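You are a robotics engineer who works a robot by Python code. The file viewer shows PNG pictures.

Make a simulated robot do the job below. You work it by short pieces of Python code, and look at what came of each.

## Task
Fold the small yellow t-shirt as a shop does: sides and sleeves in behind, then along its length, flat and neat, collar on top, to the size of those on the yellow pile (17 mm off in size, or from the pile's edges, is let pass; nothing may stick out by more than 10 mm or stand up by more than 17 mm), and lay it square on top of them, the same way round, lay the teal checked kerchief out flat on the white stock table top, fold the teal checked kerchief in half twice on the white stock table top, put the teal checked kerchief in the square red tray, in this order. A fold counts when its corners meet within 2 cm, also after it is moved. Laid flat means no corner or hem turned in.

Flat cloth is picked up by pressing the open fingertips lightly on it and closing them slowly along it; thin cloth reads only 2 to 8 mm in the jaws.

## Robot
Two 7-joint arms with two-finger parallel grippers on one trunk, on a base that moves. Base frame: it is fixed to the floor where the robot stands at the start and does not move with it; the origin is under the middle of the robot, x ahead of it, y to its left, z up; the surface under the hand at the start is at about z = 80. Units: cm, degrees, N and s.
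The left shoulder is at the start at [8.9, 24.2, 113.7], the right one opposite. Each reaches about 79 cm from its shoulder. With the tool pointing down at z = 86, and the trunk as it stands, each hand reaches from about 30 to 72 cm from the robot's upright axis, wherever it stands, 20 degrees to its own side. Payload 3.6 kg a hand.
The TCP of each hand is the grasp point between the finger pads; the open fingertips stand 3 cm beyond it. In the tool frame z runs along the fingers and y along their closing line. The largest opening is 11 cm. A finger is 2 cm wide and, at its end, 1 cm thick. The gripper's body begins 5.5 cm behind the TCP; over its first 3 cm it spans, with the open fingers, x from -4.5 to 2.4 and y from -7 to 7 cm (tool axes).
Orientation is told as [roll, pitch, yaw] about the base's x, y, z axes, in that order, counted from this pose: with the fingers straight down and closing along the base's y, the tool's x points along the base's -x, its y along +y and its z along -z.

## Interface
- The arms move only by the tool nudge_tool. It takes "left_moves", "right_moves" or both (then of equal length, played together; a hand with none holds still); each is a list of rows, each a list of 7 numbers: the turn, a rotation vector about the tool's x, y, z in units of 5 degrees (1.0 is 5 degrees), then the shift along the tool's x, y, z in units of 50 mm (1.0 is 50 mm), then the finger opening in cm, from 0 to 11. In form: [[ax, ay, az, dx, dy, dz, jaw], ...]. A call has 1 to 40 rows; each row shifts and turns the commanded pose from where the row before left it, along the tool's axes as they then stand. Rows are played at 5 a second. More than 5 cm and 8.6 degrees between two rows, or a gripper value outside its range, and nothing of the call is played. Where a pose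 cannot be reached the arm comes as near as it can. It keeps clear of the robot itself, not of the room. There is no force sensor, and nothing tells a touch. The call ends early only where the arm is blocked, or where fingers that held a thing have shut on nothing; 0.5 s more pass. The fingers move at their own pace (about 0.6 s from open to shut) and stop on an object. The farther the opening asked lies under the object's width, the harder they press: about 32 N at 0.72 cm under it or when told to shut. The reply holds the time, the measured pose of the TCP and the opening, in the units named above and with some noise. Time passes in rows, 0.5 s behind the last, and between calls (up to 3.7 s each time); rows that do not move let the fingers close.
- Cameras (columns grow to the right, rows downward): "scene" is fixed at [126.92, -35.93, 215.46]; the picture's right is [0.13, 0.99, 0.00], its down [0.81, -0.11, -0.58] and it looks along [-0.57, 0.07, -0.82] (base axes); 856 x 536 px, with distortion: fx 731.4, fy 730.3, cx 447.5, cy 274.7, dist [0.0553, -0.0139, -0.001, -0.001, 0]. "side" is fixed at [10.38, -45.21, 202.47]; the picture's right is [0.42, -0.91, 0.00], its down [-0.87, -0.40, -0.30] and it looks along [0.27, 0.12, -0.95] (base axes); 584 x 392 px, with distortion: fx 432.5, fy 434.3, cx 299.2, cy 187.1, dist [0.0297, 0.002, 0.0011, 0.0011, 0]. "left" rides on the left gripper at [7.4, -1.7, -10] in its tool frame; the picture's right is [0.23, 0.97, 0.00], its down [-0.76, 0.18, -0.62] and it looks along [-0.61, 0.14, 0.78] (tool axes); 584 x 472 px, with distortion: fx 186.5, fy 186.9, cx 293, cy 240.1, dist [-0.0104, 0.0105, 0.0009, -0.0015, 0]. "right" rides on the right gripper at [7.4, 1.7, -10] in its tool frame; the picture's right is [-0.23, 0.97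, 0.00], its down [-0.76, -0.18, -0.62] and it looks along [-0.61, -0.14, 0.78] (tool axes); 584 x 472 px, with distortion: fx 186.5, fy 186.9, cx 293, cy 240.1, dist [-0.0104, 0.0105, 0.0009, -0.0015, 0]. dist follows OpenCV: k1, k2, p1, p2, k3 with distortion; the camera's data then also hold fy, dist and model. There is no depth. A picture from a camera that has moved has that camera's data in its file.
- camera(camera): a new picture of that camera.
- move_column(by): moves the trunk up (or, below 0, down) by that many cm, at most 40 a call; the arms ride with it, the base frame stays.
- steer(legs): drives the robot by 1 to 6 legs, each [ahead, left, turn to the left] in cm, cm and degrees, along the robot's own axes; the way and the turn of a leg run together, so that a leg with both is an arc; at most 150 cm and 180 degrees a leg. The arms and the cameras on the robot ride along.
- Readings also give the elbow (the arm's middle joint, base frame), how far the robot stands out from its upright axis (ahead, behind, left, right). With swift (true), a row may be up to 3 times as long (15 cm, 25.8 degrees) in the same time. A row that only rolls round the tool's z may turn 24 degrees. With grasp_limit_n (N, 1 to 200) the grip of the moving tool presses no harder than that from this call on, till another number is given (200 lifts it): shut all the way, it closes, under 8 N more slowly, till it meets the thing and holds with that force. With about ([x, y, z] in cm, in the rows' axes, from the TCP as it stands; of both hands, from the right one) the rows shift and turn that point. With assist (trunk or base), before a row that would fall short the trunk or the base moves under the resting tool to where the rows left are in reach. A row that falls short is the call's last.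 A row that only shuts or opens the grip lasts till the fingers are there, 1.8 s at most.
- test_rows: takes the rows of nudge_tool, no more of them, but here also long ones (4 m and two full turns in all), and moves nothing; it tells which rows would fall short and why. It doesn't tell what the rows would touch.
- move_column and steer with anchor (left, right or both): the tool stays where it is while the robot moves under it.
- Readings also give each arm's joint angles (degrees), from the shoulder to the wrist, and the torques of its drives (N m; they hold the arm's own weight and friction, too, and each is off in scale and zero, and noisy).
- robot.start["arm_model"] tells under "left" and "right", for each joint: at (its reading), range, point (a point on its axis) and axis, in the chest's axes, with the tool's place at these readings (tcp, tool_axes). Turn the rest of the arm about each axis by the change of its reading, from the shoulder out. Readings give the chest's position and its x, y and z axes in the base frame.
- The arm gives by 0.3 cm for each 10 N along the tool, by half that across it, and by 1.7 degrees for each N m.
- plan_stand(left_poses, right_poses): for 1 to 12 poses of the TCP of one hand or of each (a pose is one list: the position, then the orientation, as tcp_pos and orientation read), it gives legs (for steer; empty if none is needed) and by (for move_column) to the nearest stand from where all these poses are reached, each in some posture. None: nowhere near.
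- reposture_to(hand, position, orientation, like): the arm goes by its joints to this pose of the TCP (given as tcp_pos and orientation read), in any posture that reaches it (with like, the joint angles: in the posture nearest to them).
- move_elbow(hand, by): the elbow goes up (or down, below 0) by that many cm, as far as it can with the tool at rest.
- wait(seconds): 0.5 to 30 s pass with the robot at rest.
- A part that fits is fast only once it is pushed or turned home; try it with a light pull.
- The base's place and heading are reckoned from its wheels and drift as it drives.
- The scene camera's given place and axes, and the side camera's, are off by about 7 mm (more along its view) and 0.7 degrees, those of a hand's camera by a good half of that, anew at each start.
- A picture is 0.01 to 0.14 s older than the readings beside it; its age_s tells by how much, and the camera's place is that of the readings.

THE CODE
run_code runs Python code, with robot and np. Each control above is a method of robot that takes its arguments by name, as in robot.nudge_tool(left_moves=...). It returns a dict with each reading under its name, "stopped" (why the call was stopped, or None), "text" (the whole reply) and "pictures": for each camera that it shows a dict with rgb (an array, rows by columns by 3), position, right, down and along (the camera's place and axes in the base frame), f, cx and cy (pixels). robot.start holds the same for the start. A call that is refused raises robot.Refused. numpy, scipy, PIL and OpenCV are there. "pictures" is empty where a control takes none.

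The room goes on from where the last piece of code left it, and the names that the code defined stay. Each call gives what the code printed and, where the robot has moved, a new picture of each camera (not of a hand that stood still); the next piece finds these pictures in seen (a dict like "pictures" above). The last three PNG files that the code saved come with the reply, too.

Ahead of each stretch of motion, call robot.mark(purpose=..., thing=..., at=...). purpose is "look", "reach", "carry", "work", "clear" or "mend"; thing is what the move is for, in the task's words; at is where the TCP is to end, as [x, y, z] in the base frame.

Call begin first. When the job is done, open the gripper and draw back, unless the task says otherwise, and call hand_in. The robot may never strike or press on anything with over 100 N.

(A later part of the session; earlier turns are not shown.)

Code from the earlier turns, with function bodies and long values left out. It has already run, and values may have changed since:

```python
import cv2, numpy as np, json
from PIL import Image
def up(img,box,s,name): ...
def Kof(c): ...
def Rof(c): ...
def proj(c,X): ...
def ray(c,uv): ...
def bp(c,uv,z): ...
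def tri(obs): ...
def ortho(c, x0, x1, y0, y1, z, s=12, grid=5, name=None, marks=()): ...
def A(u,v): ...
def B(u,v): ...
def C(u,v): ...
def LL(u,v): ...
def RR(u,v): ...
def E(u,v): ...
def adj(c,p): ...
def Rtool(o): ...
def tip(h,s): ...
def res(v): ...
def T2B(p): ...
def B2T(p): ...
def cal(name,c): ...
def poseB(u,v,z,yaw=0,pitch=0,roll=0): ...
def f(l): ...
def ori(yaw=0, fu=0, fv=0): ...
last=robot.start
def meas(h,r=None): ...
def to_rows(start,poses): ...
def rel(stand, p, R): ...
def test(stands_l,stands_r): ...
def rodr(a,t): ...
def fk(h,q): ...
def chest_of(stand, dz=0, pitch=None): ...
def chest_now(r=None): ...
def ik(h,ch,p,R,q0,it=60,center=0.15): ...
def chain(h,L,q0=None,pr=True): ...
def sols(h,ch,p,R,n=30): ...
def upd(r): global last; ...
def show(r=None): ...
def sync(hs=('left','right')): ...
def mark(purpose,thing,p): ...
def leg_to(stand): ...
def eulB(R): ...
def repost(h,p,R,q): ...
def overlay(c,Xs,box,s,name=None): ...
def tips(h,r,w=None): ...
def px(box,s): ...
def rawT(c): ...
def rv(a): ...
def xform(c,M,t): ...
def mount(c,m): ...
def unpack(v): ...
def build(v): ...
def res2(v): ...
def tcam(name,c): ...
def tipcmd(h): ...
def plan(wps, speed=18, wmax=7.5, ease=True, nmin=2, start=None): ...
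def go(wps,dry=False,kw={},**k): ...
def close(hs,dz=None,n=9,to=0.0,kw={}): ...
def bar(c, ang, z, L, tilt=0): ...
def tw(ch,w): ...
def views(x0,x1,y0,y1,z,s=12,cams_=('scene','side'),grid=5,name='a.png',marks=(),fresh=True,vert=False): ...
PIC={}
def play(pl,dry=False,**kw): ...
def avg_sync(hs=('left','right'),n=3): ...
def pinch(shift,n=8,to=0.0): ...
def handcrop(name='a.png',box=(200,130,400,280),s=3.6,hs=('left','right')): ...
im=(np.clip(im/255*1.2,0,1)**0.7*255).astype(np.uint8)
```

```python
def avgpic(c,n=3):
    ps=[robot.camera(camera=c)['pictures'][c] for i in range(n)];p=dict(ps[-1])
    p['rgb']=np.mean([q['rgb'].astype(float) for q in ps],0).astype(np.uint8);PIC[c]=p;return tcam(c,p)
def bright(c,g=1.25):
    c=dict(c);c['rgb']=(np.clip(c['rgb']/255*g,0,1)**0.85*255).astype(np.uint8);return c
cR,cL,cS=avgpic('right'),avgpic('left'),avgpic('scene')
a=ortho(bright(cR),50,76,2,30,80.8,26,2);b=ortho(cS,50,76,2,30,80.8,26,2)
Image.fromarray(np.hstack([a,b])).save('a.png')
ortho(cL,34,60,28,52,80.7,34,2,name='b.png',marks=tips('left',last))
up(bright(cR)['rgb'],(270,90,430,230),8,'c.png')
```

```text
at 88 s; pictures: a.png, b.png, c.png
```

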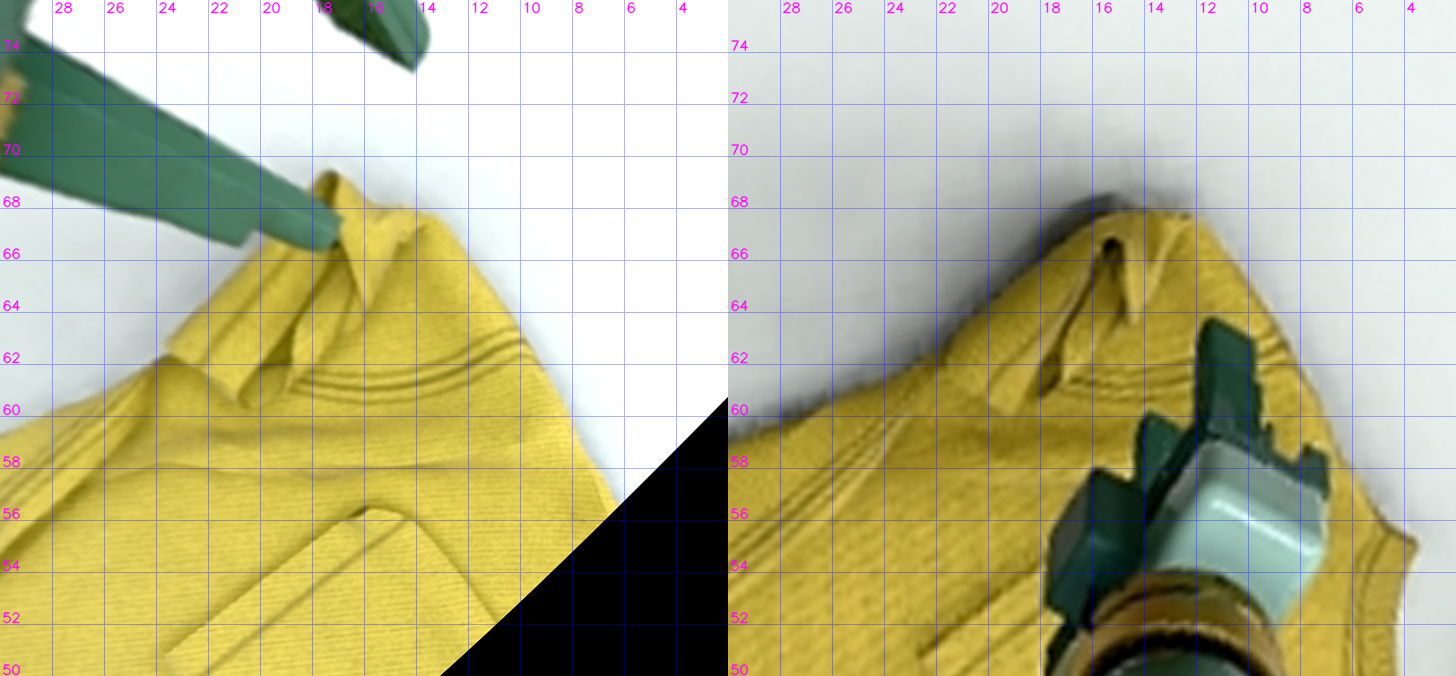

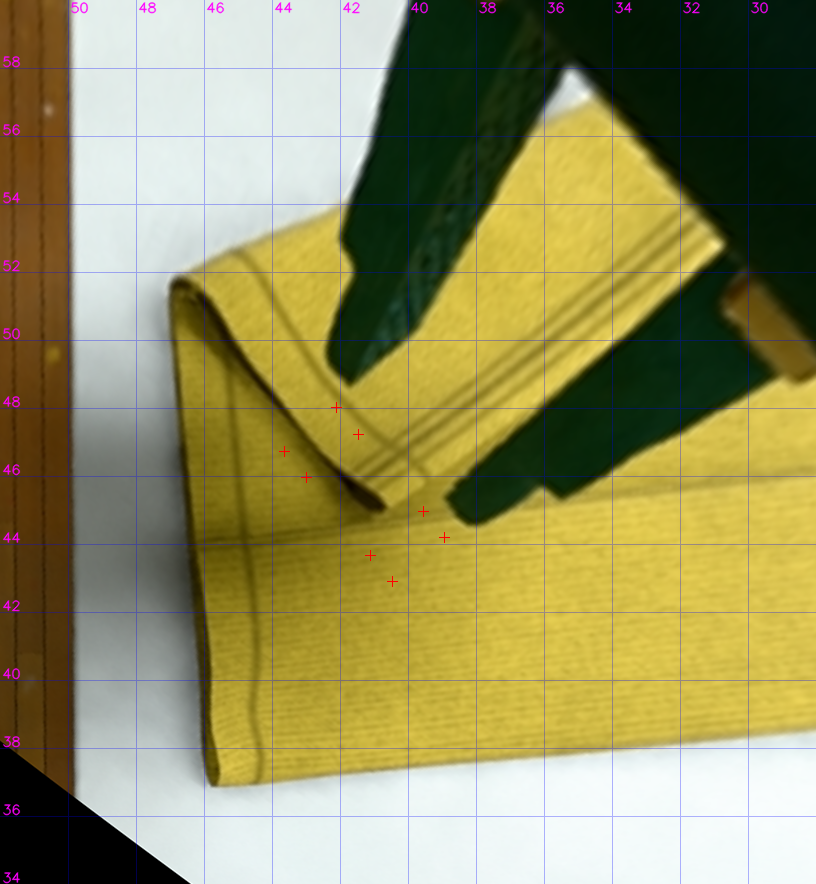

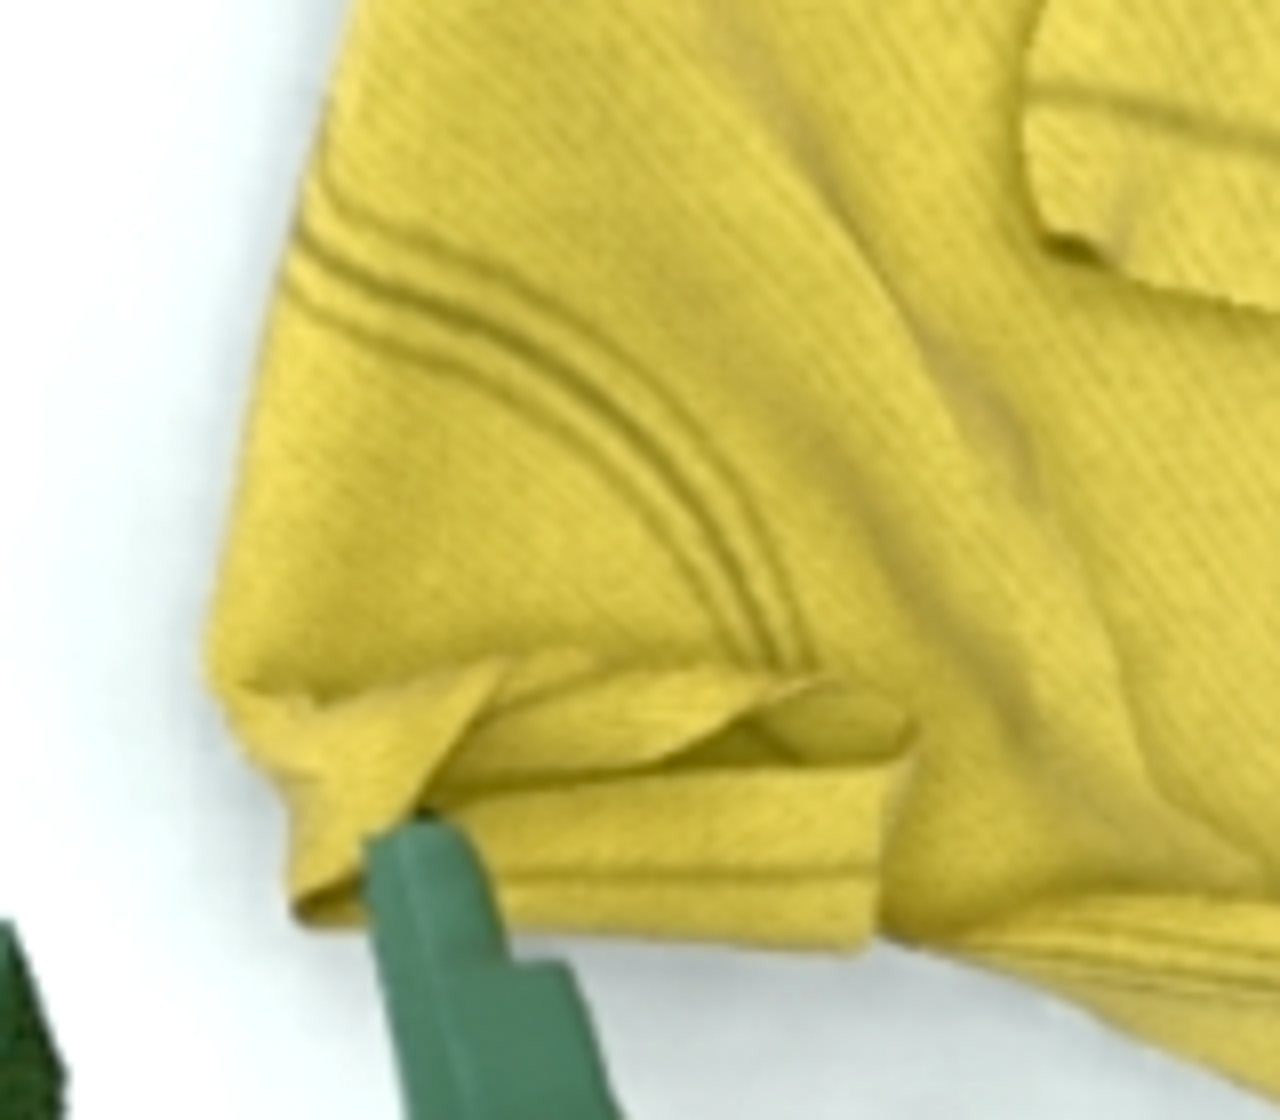

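```python
m=np.array([.78,.62,0]);pc=np.array([46.05,39.75,0])+0.8*m
mark('mend','small yellow t-shirt',pc+[0,0,83.5])
go({'left':[(pc+[0,0,82],ori(-51.5),2.4),(pc+[0,0,80.42],)],'right':[((62.5,14,86),ori(95),1.0),((61,14.3,83),ori(107),0.5)]},speed=8);show()
pinch({'left':m*0.9},n=5);show();handcrop('a.png')
```

```text
left tcp [46.72 40.25 83.49] tip [46.72 40.25 80.49] d [0.04 0.01 0.07] dR [-0.1  0.   0.3] w 2.38 q [71.5, 30.6, -74.7, 106.7, 105.7, -118.4, 60.0] tq [12.89, 1.55, 6.81, 3.1, 0.05, 0.01, -0.07]
right tcp [60.99 14.3  86.05] tip [60.99 14.29 83.05] d [-0.01 -0.    0.05] dR [-0.1 -0.  -0.1] w 0.56 q [89.5, 22.9, -86.8, 69.7, 112.5, -102.8, -27.8] tq [17.91, -0.2, 6.28, 0.12, 0.03, -0.11, 0.1]
stand [ 1.  28.9] -0.1 chest [  8.   29.  114.2] t 90.6
left tcp [47.49 40.84 83.51] tip [47.48 40.83 80.51] d [0.12 0.04 0.09] dR [-0.3  0.2  0.2] w 0.0 q [71.5, 31.1, -74.0, 105.2, 105.9, -118.1, 57.7] tq [13.04, 2.26, 7.02, 3.13, 0.03, -0.14, -0.12]
right tcp [61.01 14.28 86.07] tip [61.01 14.28 83.07] d [ 0.01 -0.02  0.07] dR [-0.1 -0.  -0.2] w 0.56 q [89.5, 22.9, -86.8, 69.7, 112.5, -102.8, -27.8] tq [17.5, -0.31, 6.31, 0.39, 0.01, -0.11, 0.04]
stand [ 1.  28.9] -0.1 chest [  8.   29.  114.2] t 92.4
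at 92 s; pictures: scene, right, left, side, a.png
```

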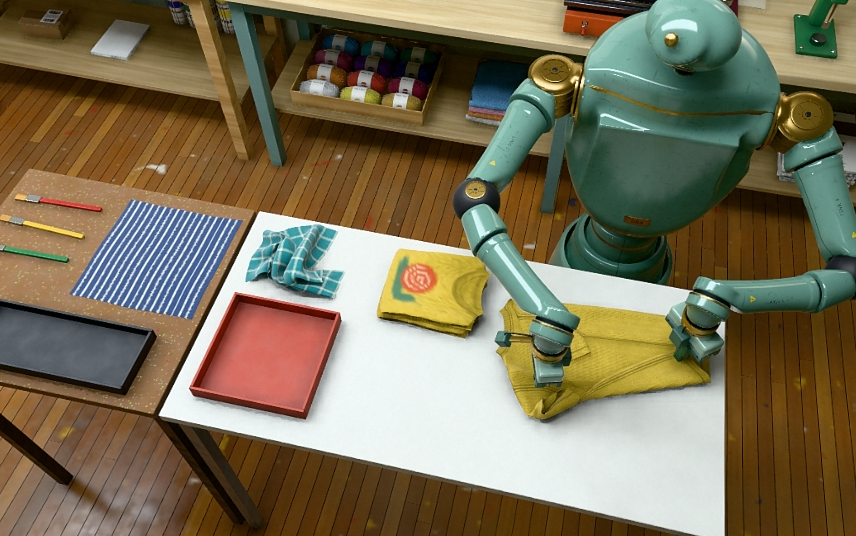

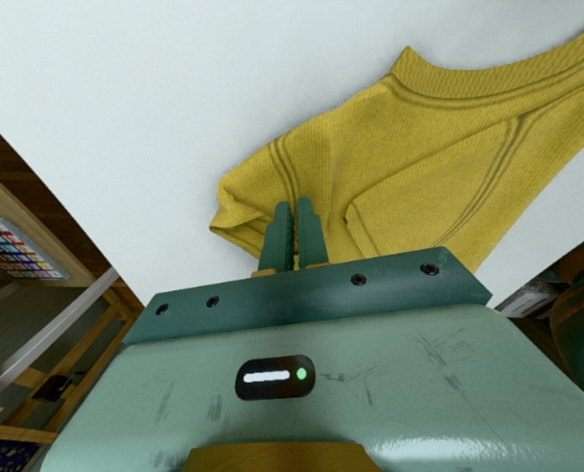

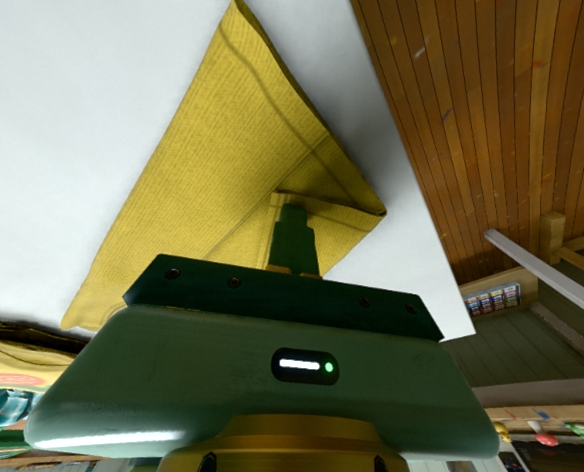

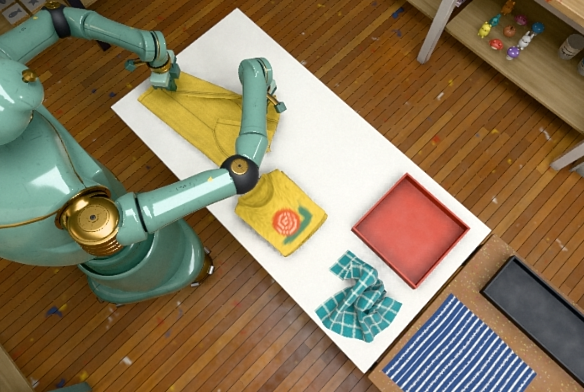

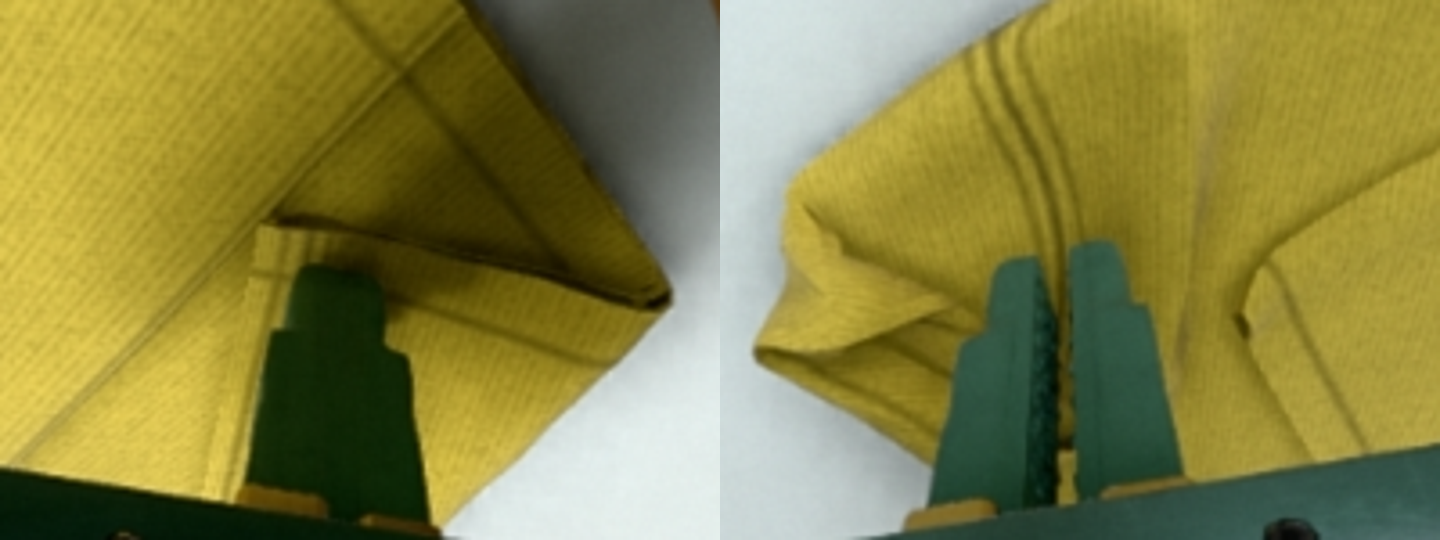

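```python
def anch(A,R,w,side):
    # tip centre when the finger on 'side' (+1/-1 of tool y) has its inner tip at A
    return (np.array(A,float)-side*R[:,1]*w/2,R,w)
Rl=ori(-51.5,6*.78,6*.62)
mark('mend','small yellow t-shirt',(46.2,39.8,84.5))
go({'left':[((47.5,40.8,81.9),ori(-51.5),0.6),anch((47.7,40.9,82.2),Rl,3.8,1)],'right':[((60.9,14.3,81.5),),((60.8,14.3,80.05),)]},speed=5);show();handcrop('a.png')
print(ori(107)[:,1])
```

```text
left tcp [46.06 39.54 85.08] tip [46.3  39.72 82.1 ] d [0.08 0.01 0.09] dR [-0.3  0.   0.1] w 3.8 q [75.7, 29.4, -78.9, 110.9, 105.4, -121.8, 68.1] tq [12.12, 0.4, 7.96, 2.14, -0.11, -0.03, -0.17]
right tcp [60.87 14.28 83.32] tip [60.87 14.28 80.32] d [ 0.07 -0.02  0.27] dR [ 0.   0.  -0.3] w 0.36 q [86.5, 22.3, -86.7, 68.0, 109.0, -99.7, -29.9] tq [14.89, -0.46, 5.07, 0.37, 0.02, 0.03, 0.05]
stand [ 1.  28.9] -0.1 chest [  8.   29.  114.2] t 95.0
[-0.95630476 -0.2923717   0.        ]
at 95 s; pictures: scene, right, left, side, a.png
```

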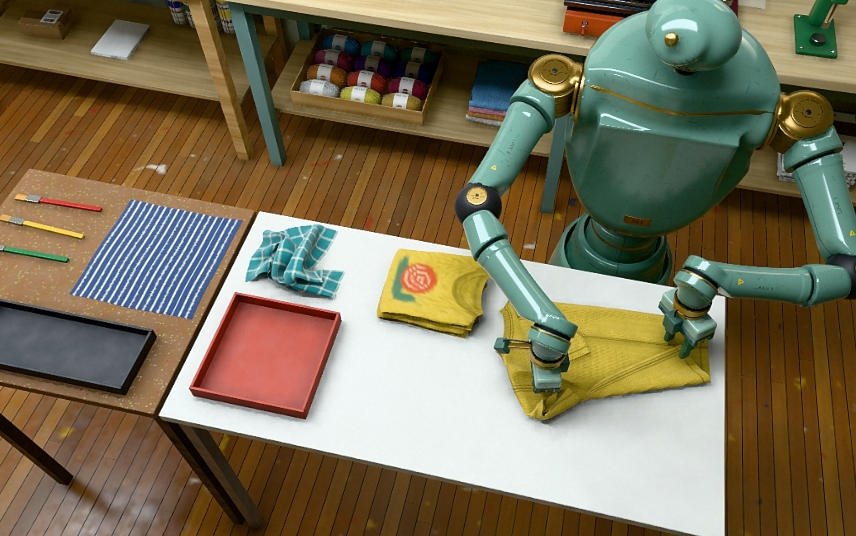

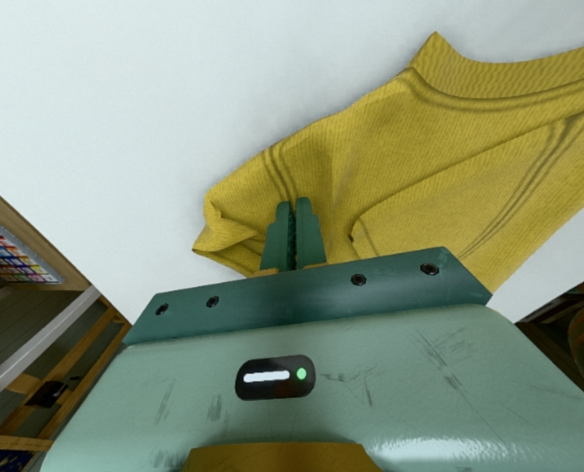

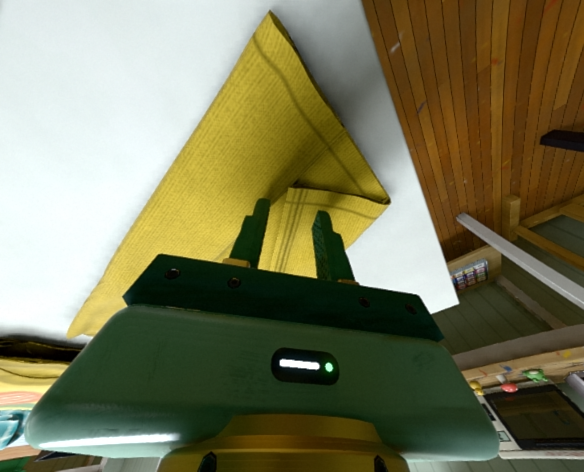

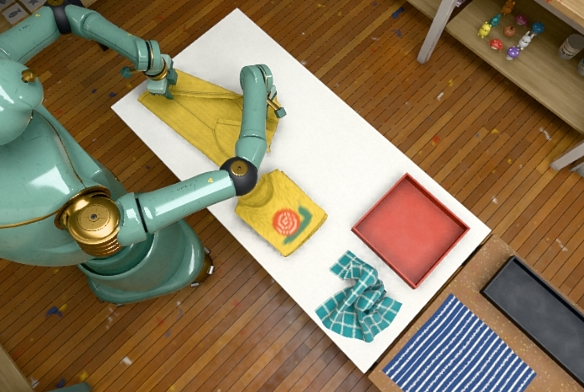

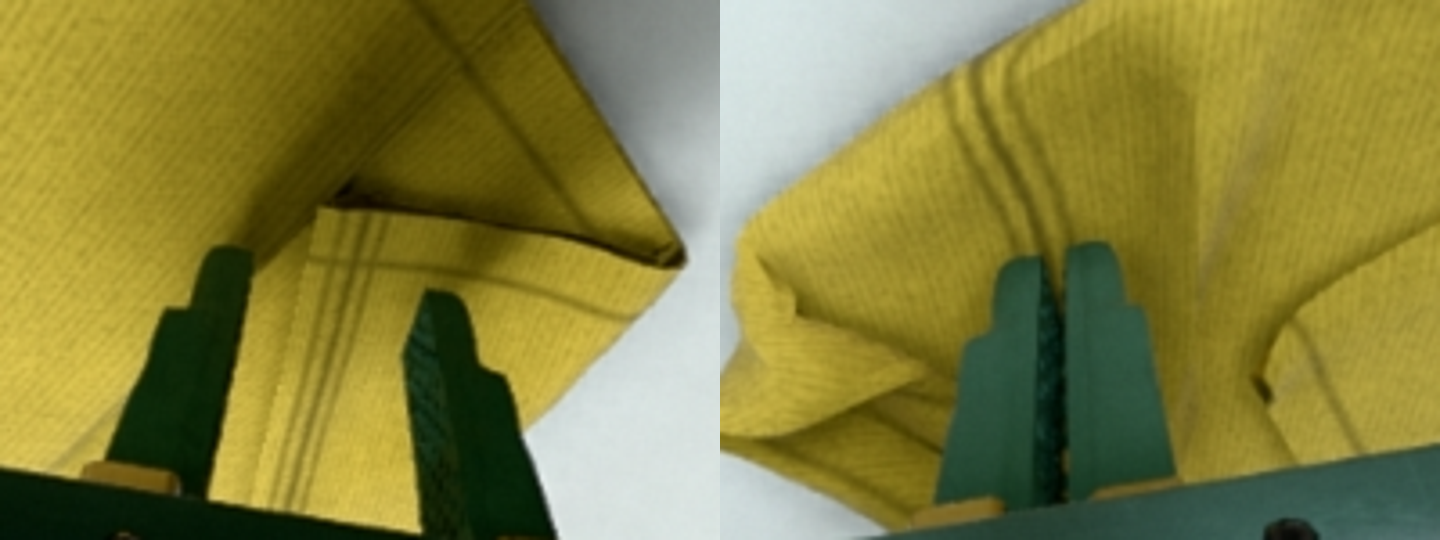

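```python
A_=np.array([48.85,39.3,80.32])
mark('mend','small yellow t-shirt',A_+[0,0,3])
go({'left':[anch(A_+[0,0,1.2],Rl,3.2,1),anch(A_,ori(-51.5,4*.78,4*.62),3.2,1)]},speed=4);show()
def seq(h,L,**kw): return play({h:[(np.array(t)-3*R[:,2],R,float(w)) for t,R,w in L]},**kw)
Rl=ori(-51.5,4*.78,4*.62)
seq('left',[anch(A_,Rl,w,1) for w in(2.8,2.4,2.0,1.6,1.2,0.8)]+[anch(A_,Rl,0.5,1)[:2]+(0,)]);show();handcrop('a.png')
```

```text
left tcp [47.6  38.12 83.41] tip [47.76 38.24 80.42] d [ 0.16 -0.06  0.21] dR [-0.1  0.   0.1] w 3.2 q [73.0, 25.9, -76.8, 104.2, 103.2, -120.5, 63.4] tq [13.11, 1.02, 6.87, 2.56, -0.1, -0.08, -0.11]
right tcp [60.87 14.28 83.32] tip [60.87 14.28 80.32] d [ 0.07 -0.02  0.27] dR [ 0.   0.  -0.3] w 0.36 q [86.6, 22.4, -86.7, 68.2, 109.1, -99.8, -29.7] tq [15.07, -0.04, 4.92, 0.5, 0.04, 0.04, 0.08]
stand [ 1.  28.9] -0.1 chest [  8.   29.  114.1] t 96.7
left tcp [48.64 38.99 83.41] tip [48.79 39.11 80.42] d [ 0.15 -0.02  0.11] dR [-0.2  0.3  0.1] w 0.82 q [72.9, 26.7, -75.7, 102.5, 103.1, -119.8, 60.3] tq [12.79, 1.3, 7.58, 1.79, -0.18, -0.04, -0.18]
right tcp [60.86 14.28 83.32] tip [60.86 14.28 80.32] d [ 0.06 -0.02  0.27] dR [ 0.   0.  -0.3] w 0.36 q [86.6, 22.4, -86.7, 68.2, 109.1, -99.8, -29.8] tq [15.1, -0.3, 4.93, 0.28, 0.05, 0.0, 0.02]
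stand [ 1.  28.9] -0.1 chest [  8.   29.  114.1] t 98.4
at 98 s; pictures: scene, left, side, a.png
```

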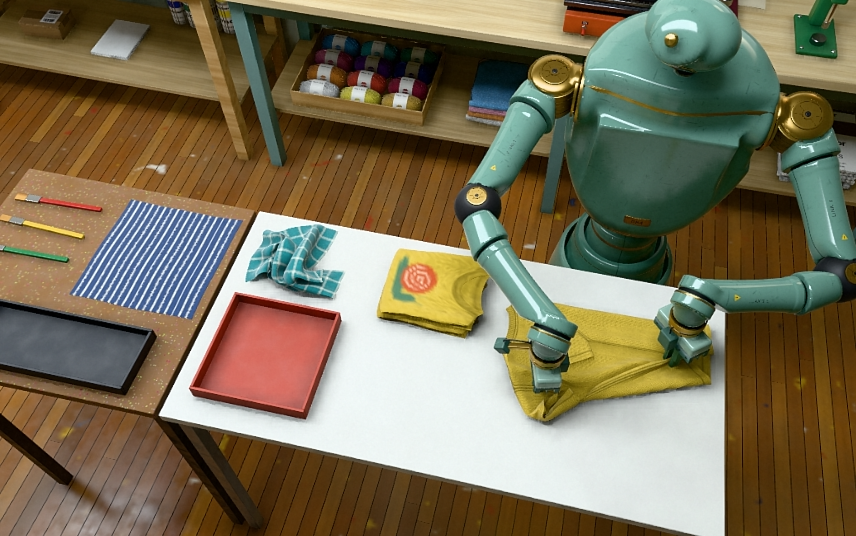

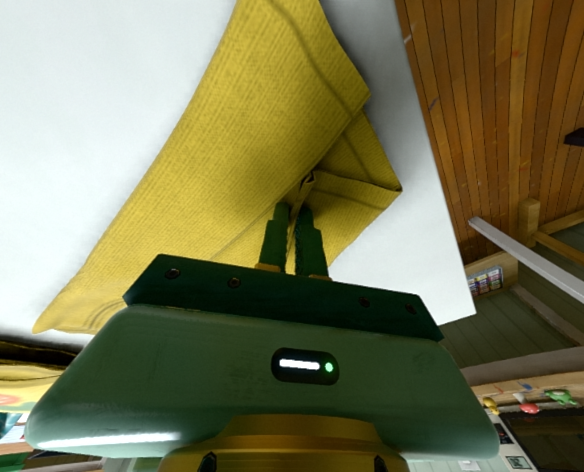

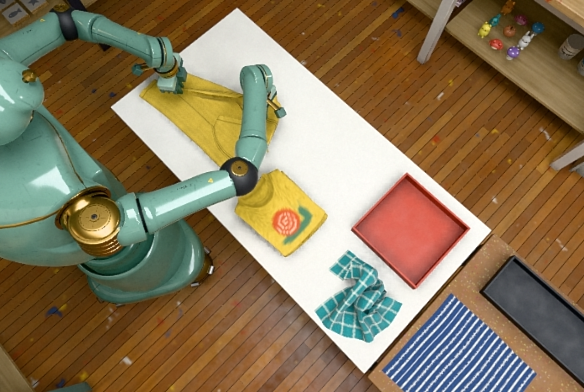

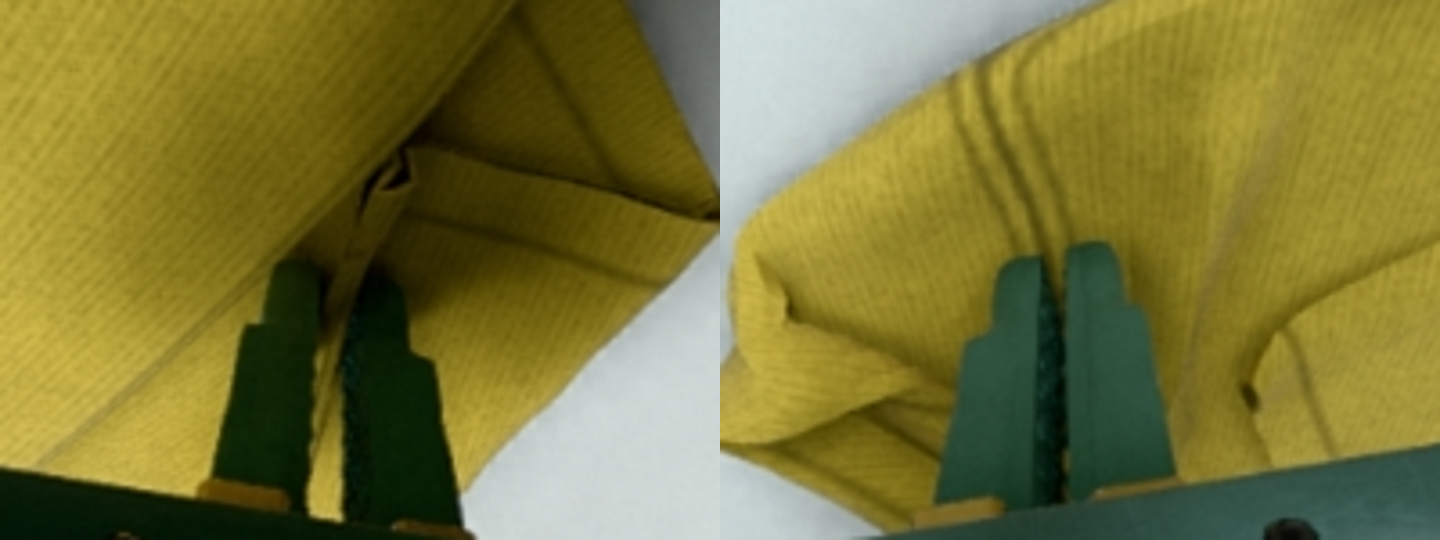

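```python
mark('mend','small yellow t-shirt',(66.2,15.9,83.3))
Ar=np.array([60.8,14.3,80.05])+ori(107)[:,1]*0.25
Lr=[]
ws=np.linspace(0.5,11,15)[1:]
for w in ws:
    th=np.degrees(np.arcsin(min(0.3/w,0.07)))
    Lr.append(anch(Ar,ori(107,th*.956,th*.292),w,1))
Ll=[anch(A_,Rl,w,1) for w in (1.2,1.6,2.0,2.4,2.8,3.3)]
seq('left',Ll);seq('right',Lr);show();handcrop('a.png',box=(120,80,480,290),s=2)
views(28,80,-4,52,80.4,13,cams_=('scene','side'),name='b.png',grid=2)
```

```text
left tcp [47.59 38.13 83.38] tip [47.73 38.25 80.39] d [ 0.19 -0.01  0.18] dR [-0.2  0.3  0.1] w 3.27 q [73.2, 25.9, -77.0, 104.1, 103.4, -120.1, 63.2] tq [12.28, 0.53, 6.9, 2.66, 0.02, -0.01, -0.12]
right tcp [65.62 15.77 83.38] tip [65.68 15.78 80.38] d [-0.12 -0.04  0.18] dR [-0.2  0.3 -0.1] w 10.99 q [87.0, 11.5, -83.6, 46.8, 107.1, -98.5, -41.3] tq [17.57, -1.29, 4.2, 0.39, -0.1, 0.15, 0.05]
stand [ 1.  28.9] -0.1 chest [  8.   29.  114.1] t 103.2
at 103 s; pictures: scene, right, left, side, a.png, b.png
```

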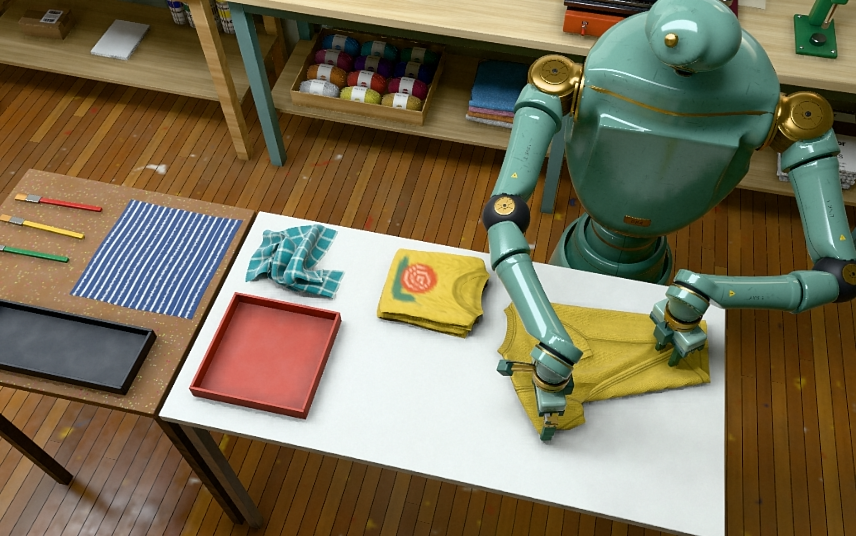

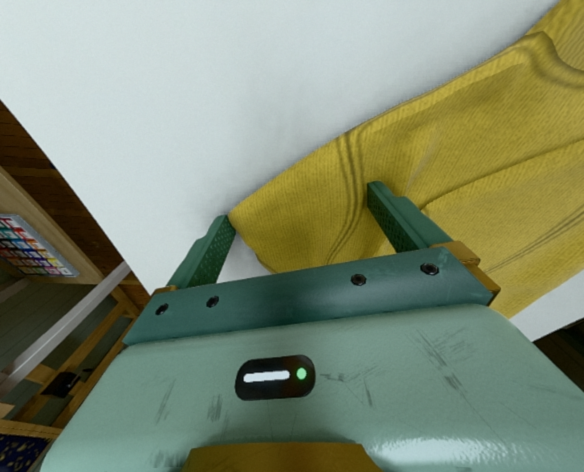

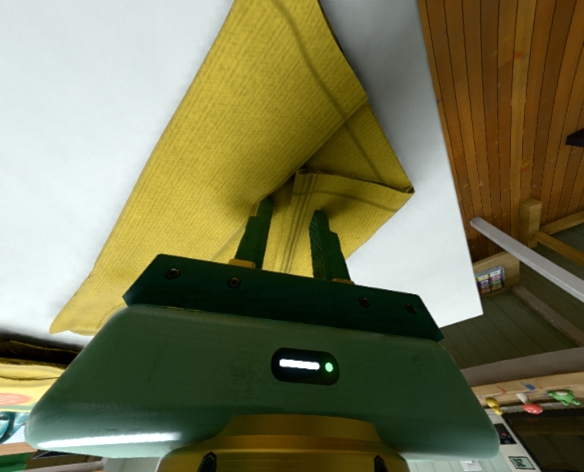

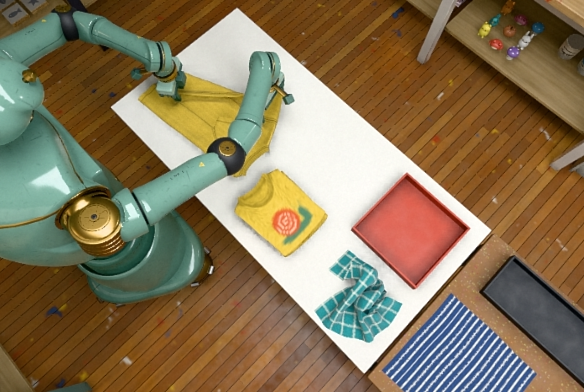

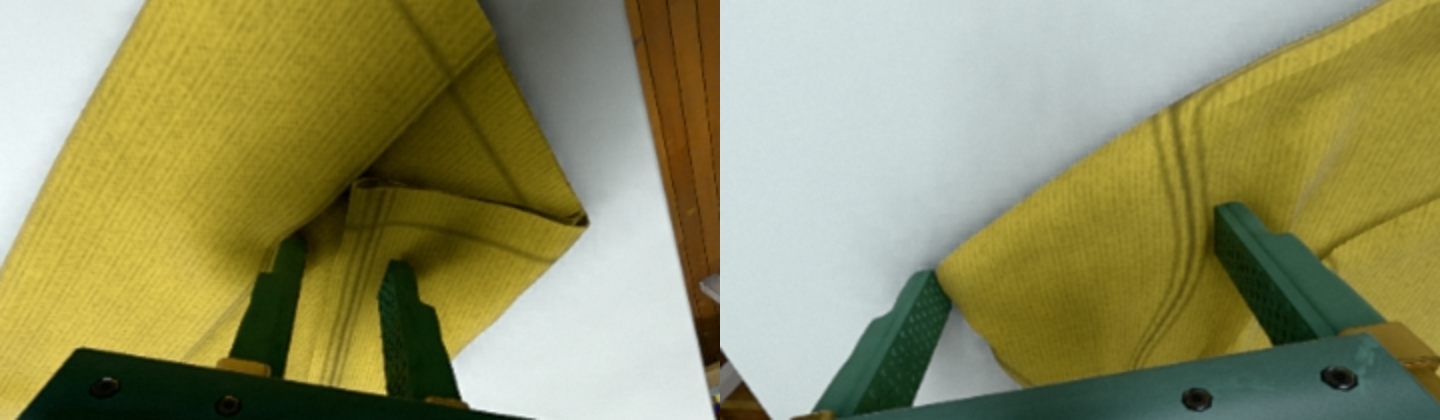

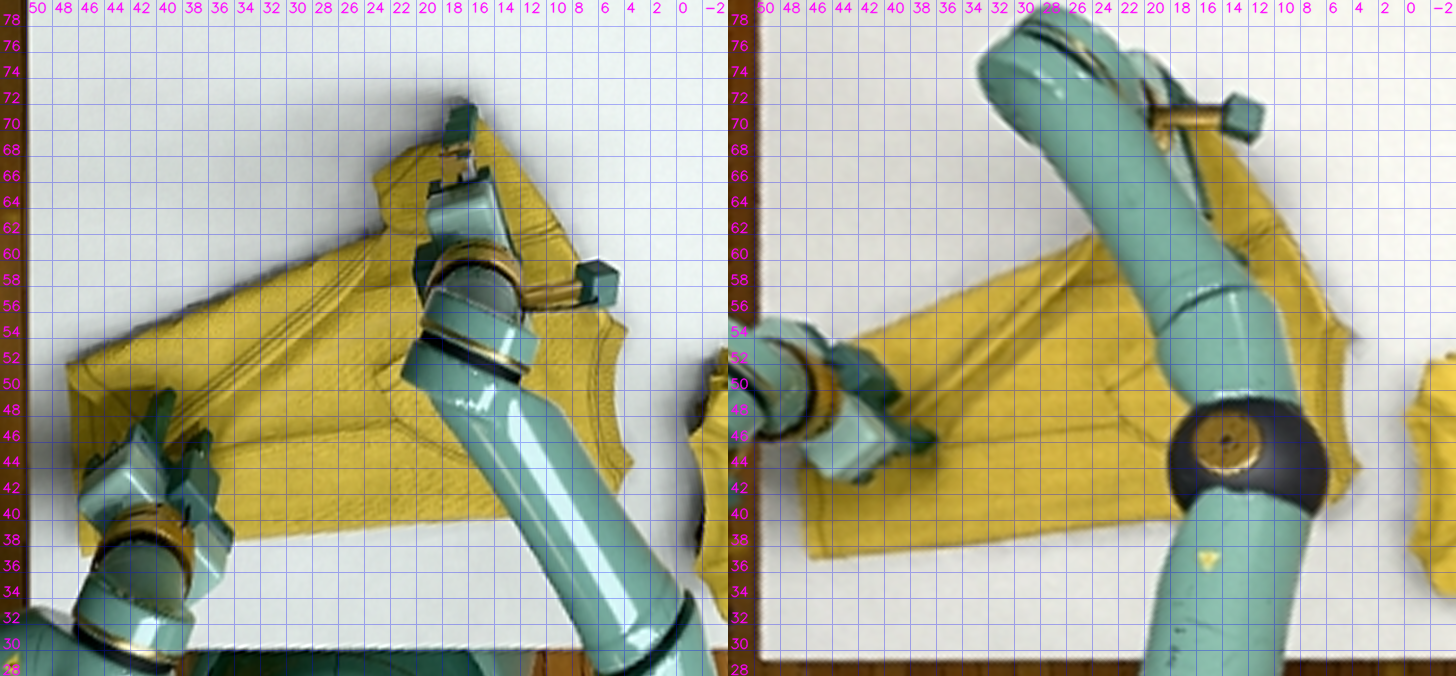

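```python
mark('mend','small yellow t-shirt',(68,19.5,88))
go({'left':[((48.1,38.5,80.9),None,2.6),((48.3,39,83),None,2.6),((46,43,89),ori(-70),2.0)],
    'right':[((65.7,15.8,81.5),None,11),((66.3,16.8,84),ori(112),8),((67.5,19.3,86),ori(125),3.2)]},speed=9);show()
cR,cS=avgpic('right'),avgpic('scene')
a=ortho(bright(cR),52,78,2,30,80.4,26,2,marks=tips('right',last));b=ortho(cS,52,78,2,30,80.4,26,2)
Image.fromarray(np.hstack([a,b])).save('a.png')
views(28,80,-4,52,80.4,13,cams_=('scene','side'),name='b.png',grid=2)
up(bright(cR)['rgb'],(200,60,440,280),5,'c.png')
```

```text
left tcp [46.16 43.01 92.09] tip [46.15 42.99 89.09] d [0.16 0.01 0.09] dR [-0.4  0.3  0.1] w 1.98 q [81.5, 36.4, -71.6, 113.8, 123.7, -127.2, 48.9] tq [13.2, 0.99, 7.86, 1.12, 0.01, -0.1, -0.07]
right tcp [67.52 19.24 89.04] tip [67.51 19.22 86.04] d [ 0.02 -0.06  0.04] dR [-0.3  0.  -0.1] w 3.2 q [92.8, -0.5, -79.4, 28.7, 110.4, -106.7, -62.2] tq [19.59, -1.06, 3.36, 0.54, -0.09, -0.04, 0.01]
stand [ 1.  28.9] -0.1 chest [  8.1  29.  114.1] t 105.8
at 106 s; pictures: scene, right, left, side, a.png, b.png, c.png
```

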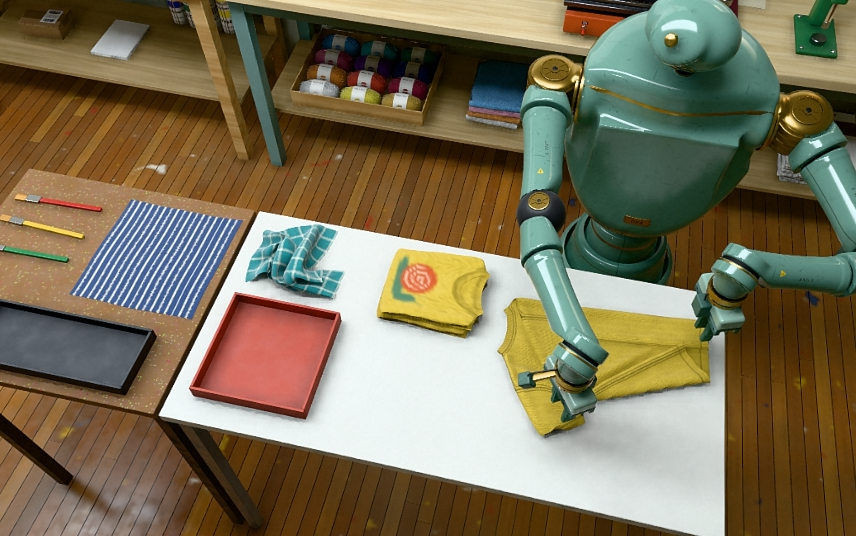

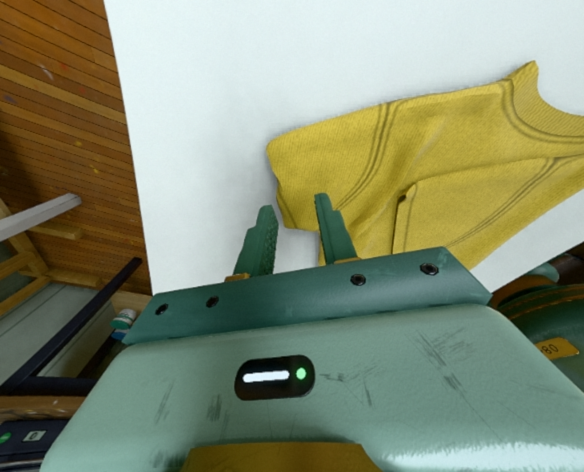

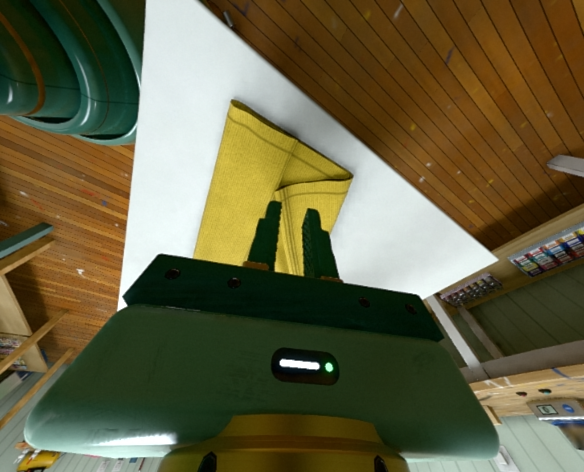

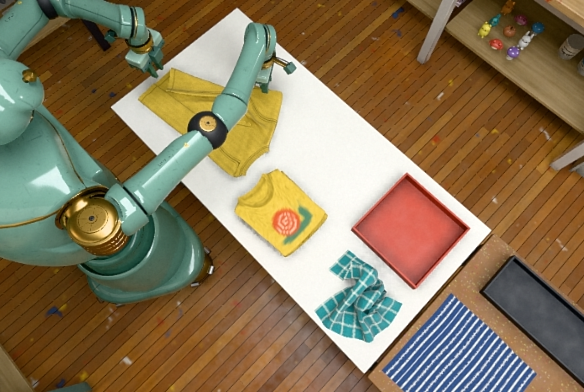

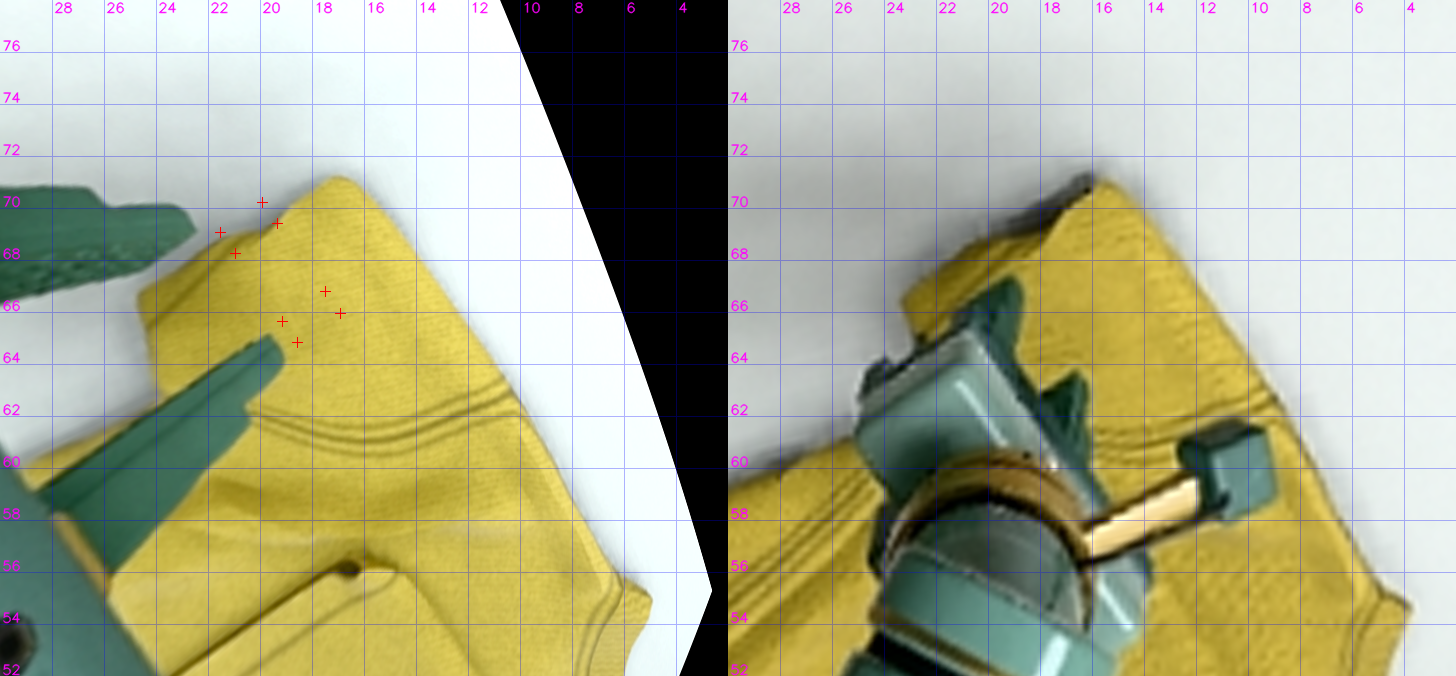

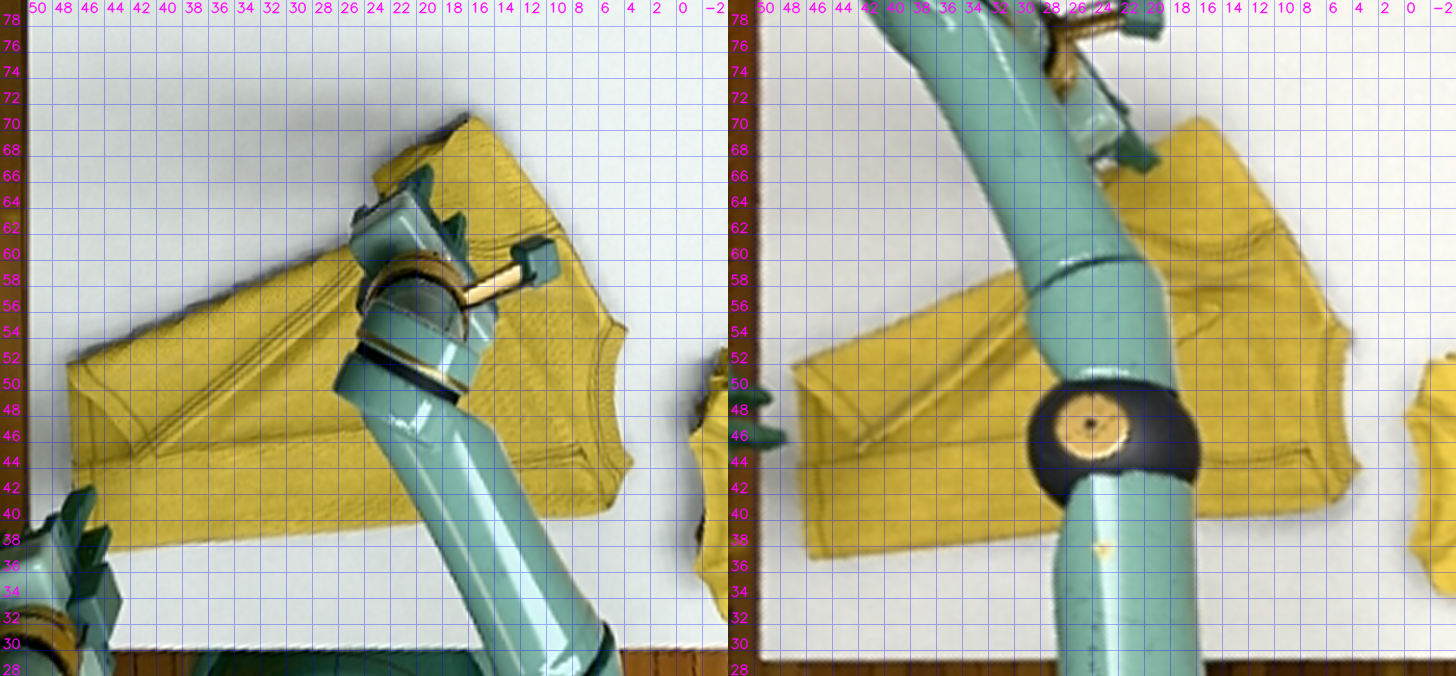

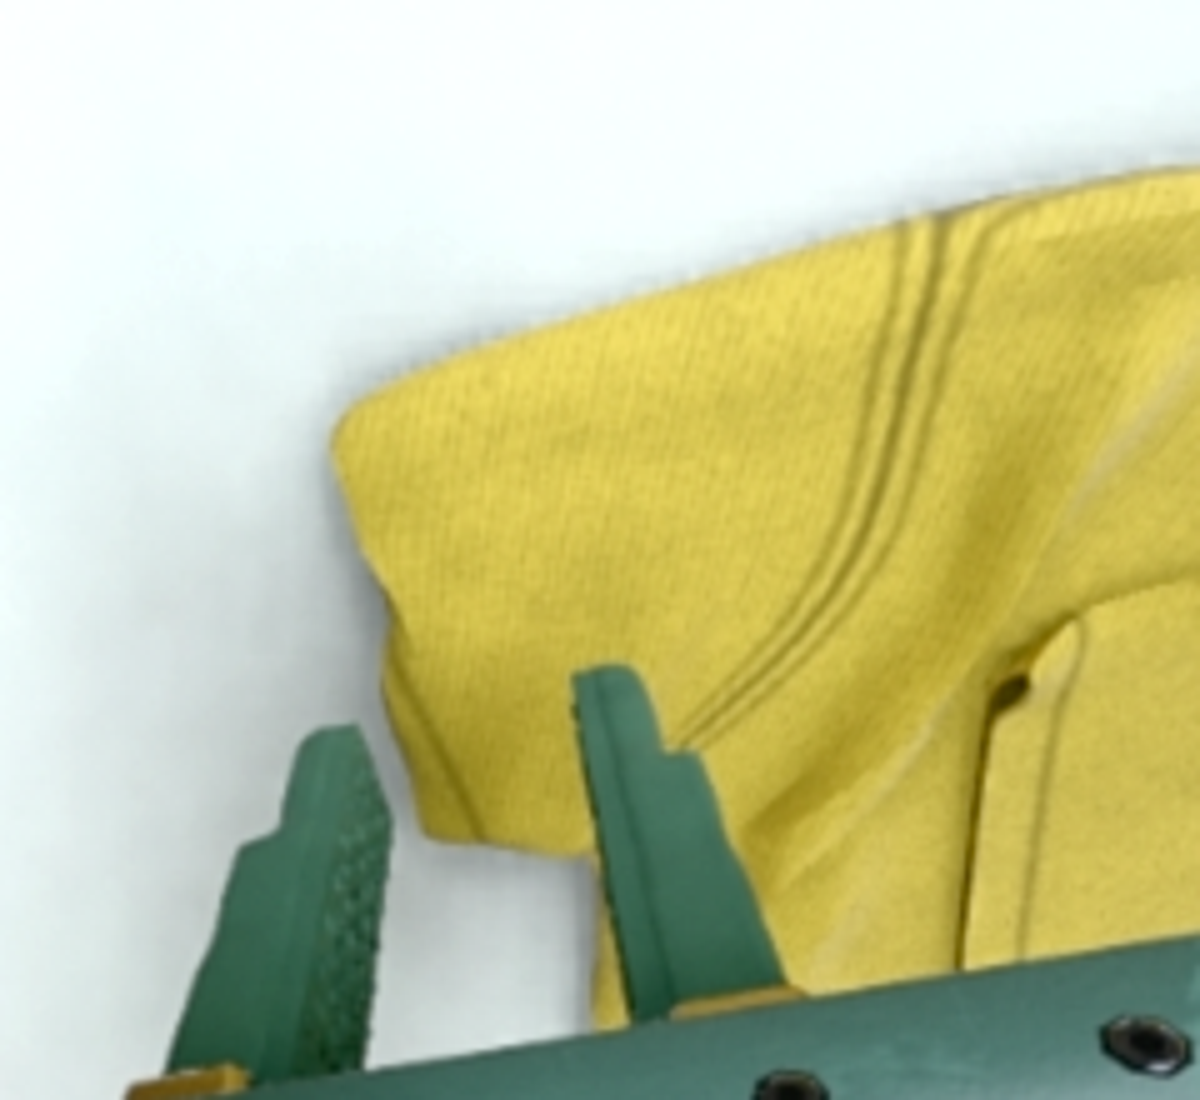

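```python
mark('mend','small yellow t-shirt',(67.5,19.3,89))
upd(robot.move_column(by=-5,anchor='both'));show();print(last['chest axes'],last['trunk travel left (down, up)'])
```

```text
left tcp [46.16 43.03 92.14] tip [46.15 43.01 89.14] d [0.16 0.03 0.14] dR [-0.3  0.3  0.2] w 1.98 q [93.6, 37.8, -72.6, 118.3, 134.6, -129.7, 55.9] tq [12.35, 0.38, 8.05, 0.5, -0.03, -0.03, -0.14]
right tcp [67.49 19.28 89.1 ] tip [67.49 19.26 86.1 ] d [-0.01 -0.02  0.1 ] dR [-0.4 -0.  -0.1] w 3.2 q [100.4, 7.6, -81.3, 46.9, 119.2, -114.4, -48.2] tq [18.69, -1.21, 4.82, -0.13, -0.1, -0.02, 0.01]
stand [ 1.  28.9] -0.1 chest [ 10.   29.  109.1] t 107.3
[[0.9122, -0.3268, -0.2471], [0.3373, 0.9414, -0.0001], [0.2326, -0.0832, 0.969]] [-20.4, 55.9]
at 107 s; pictures: scene, side
```

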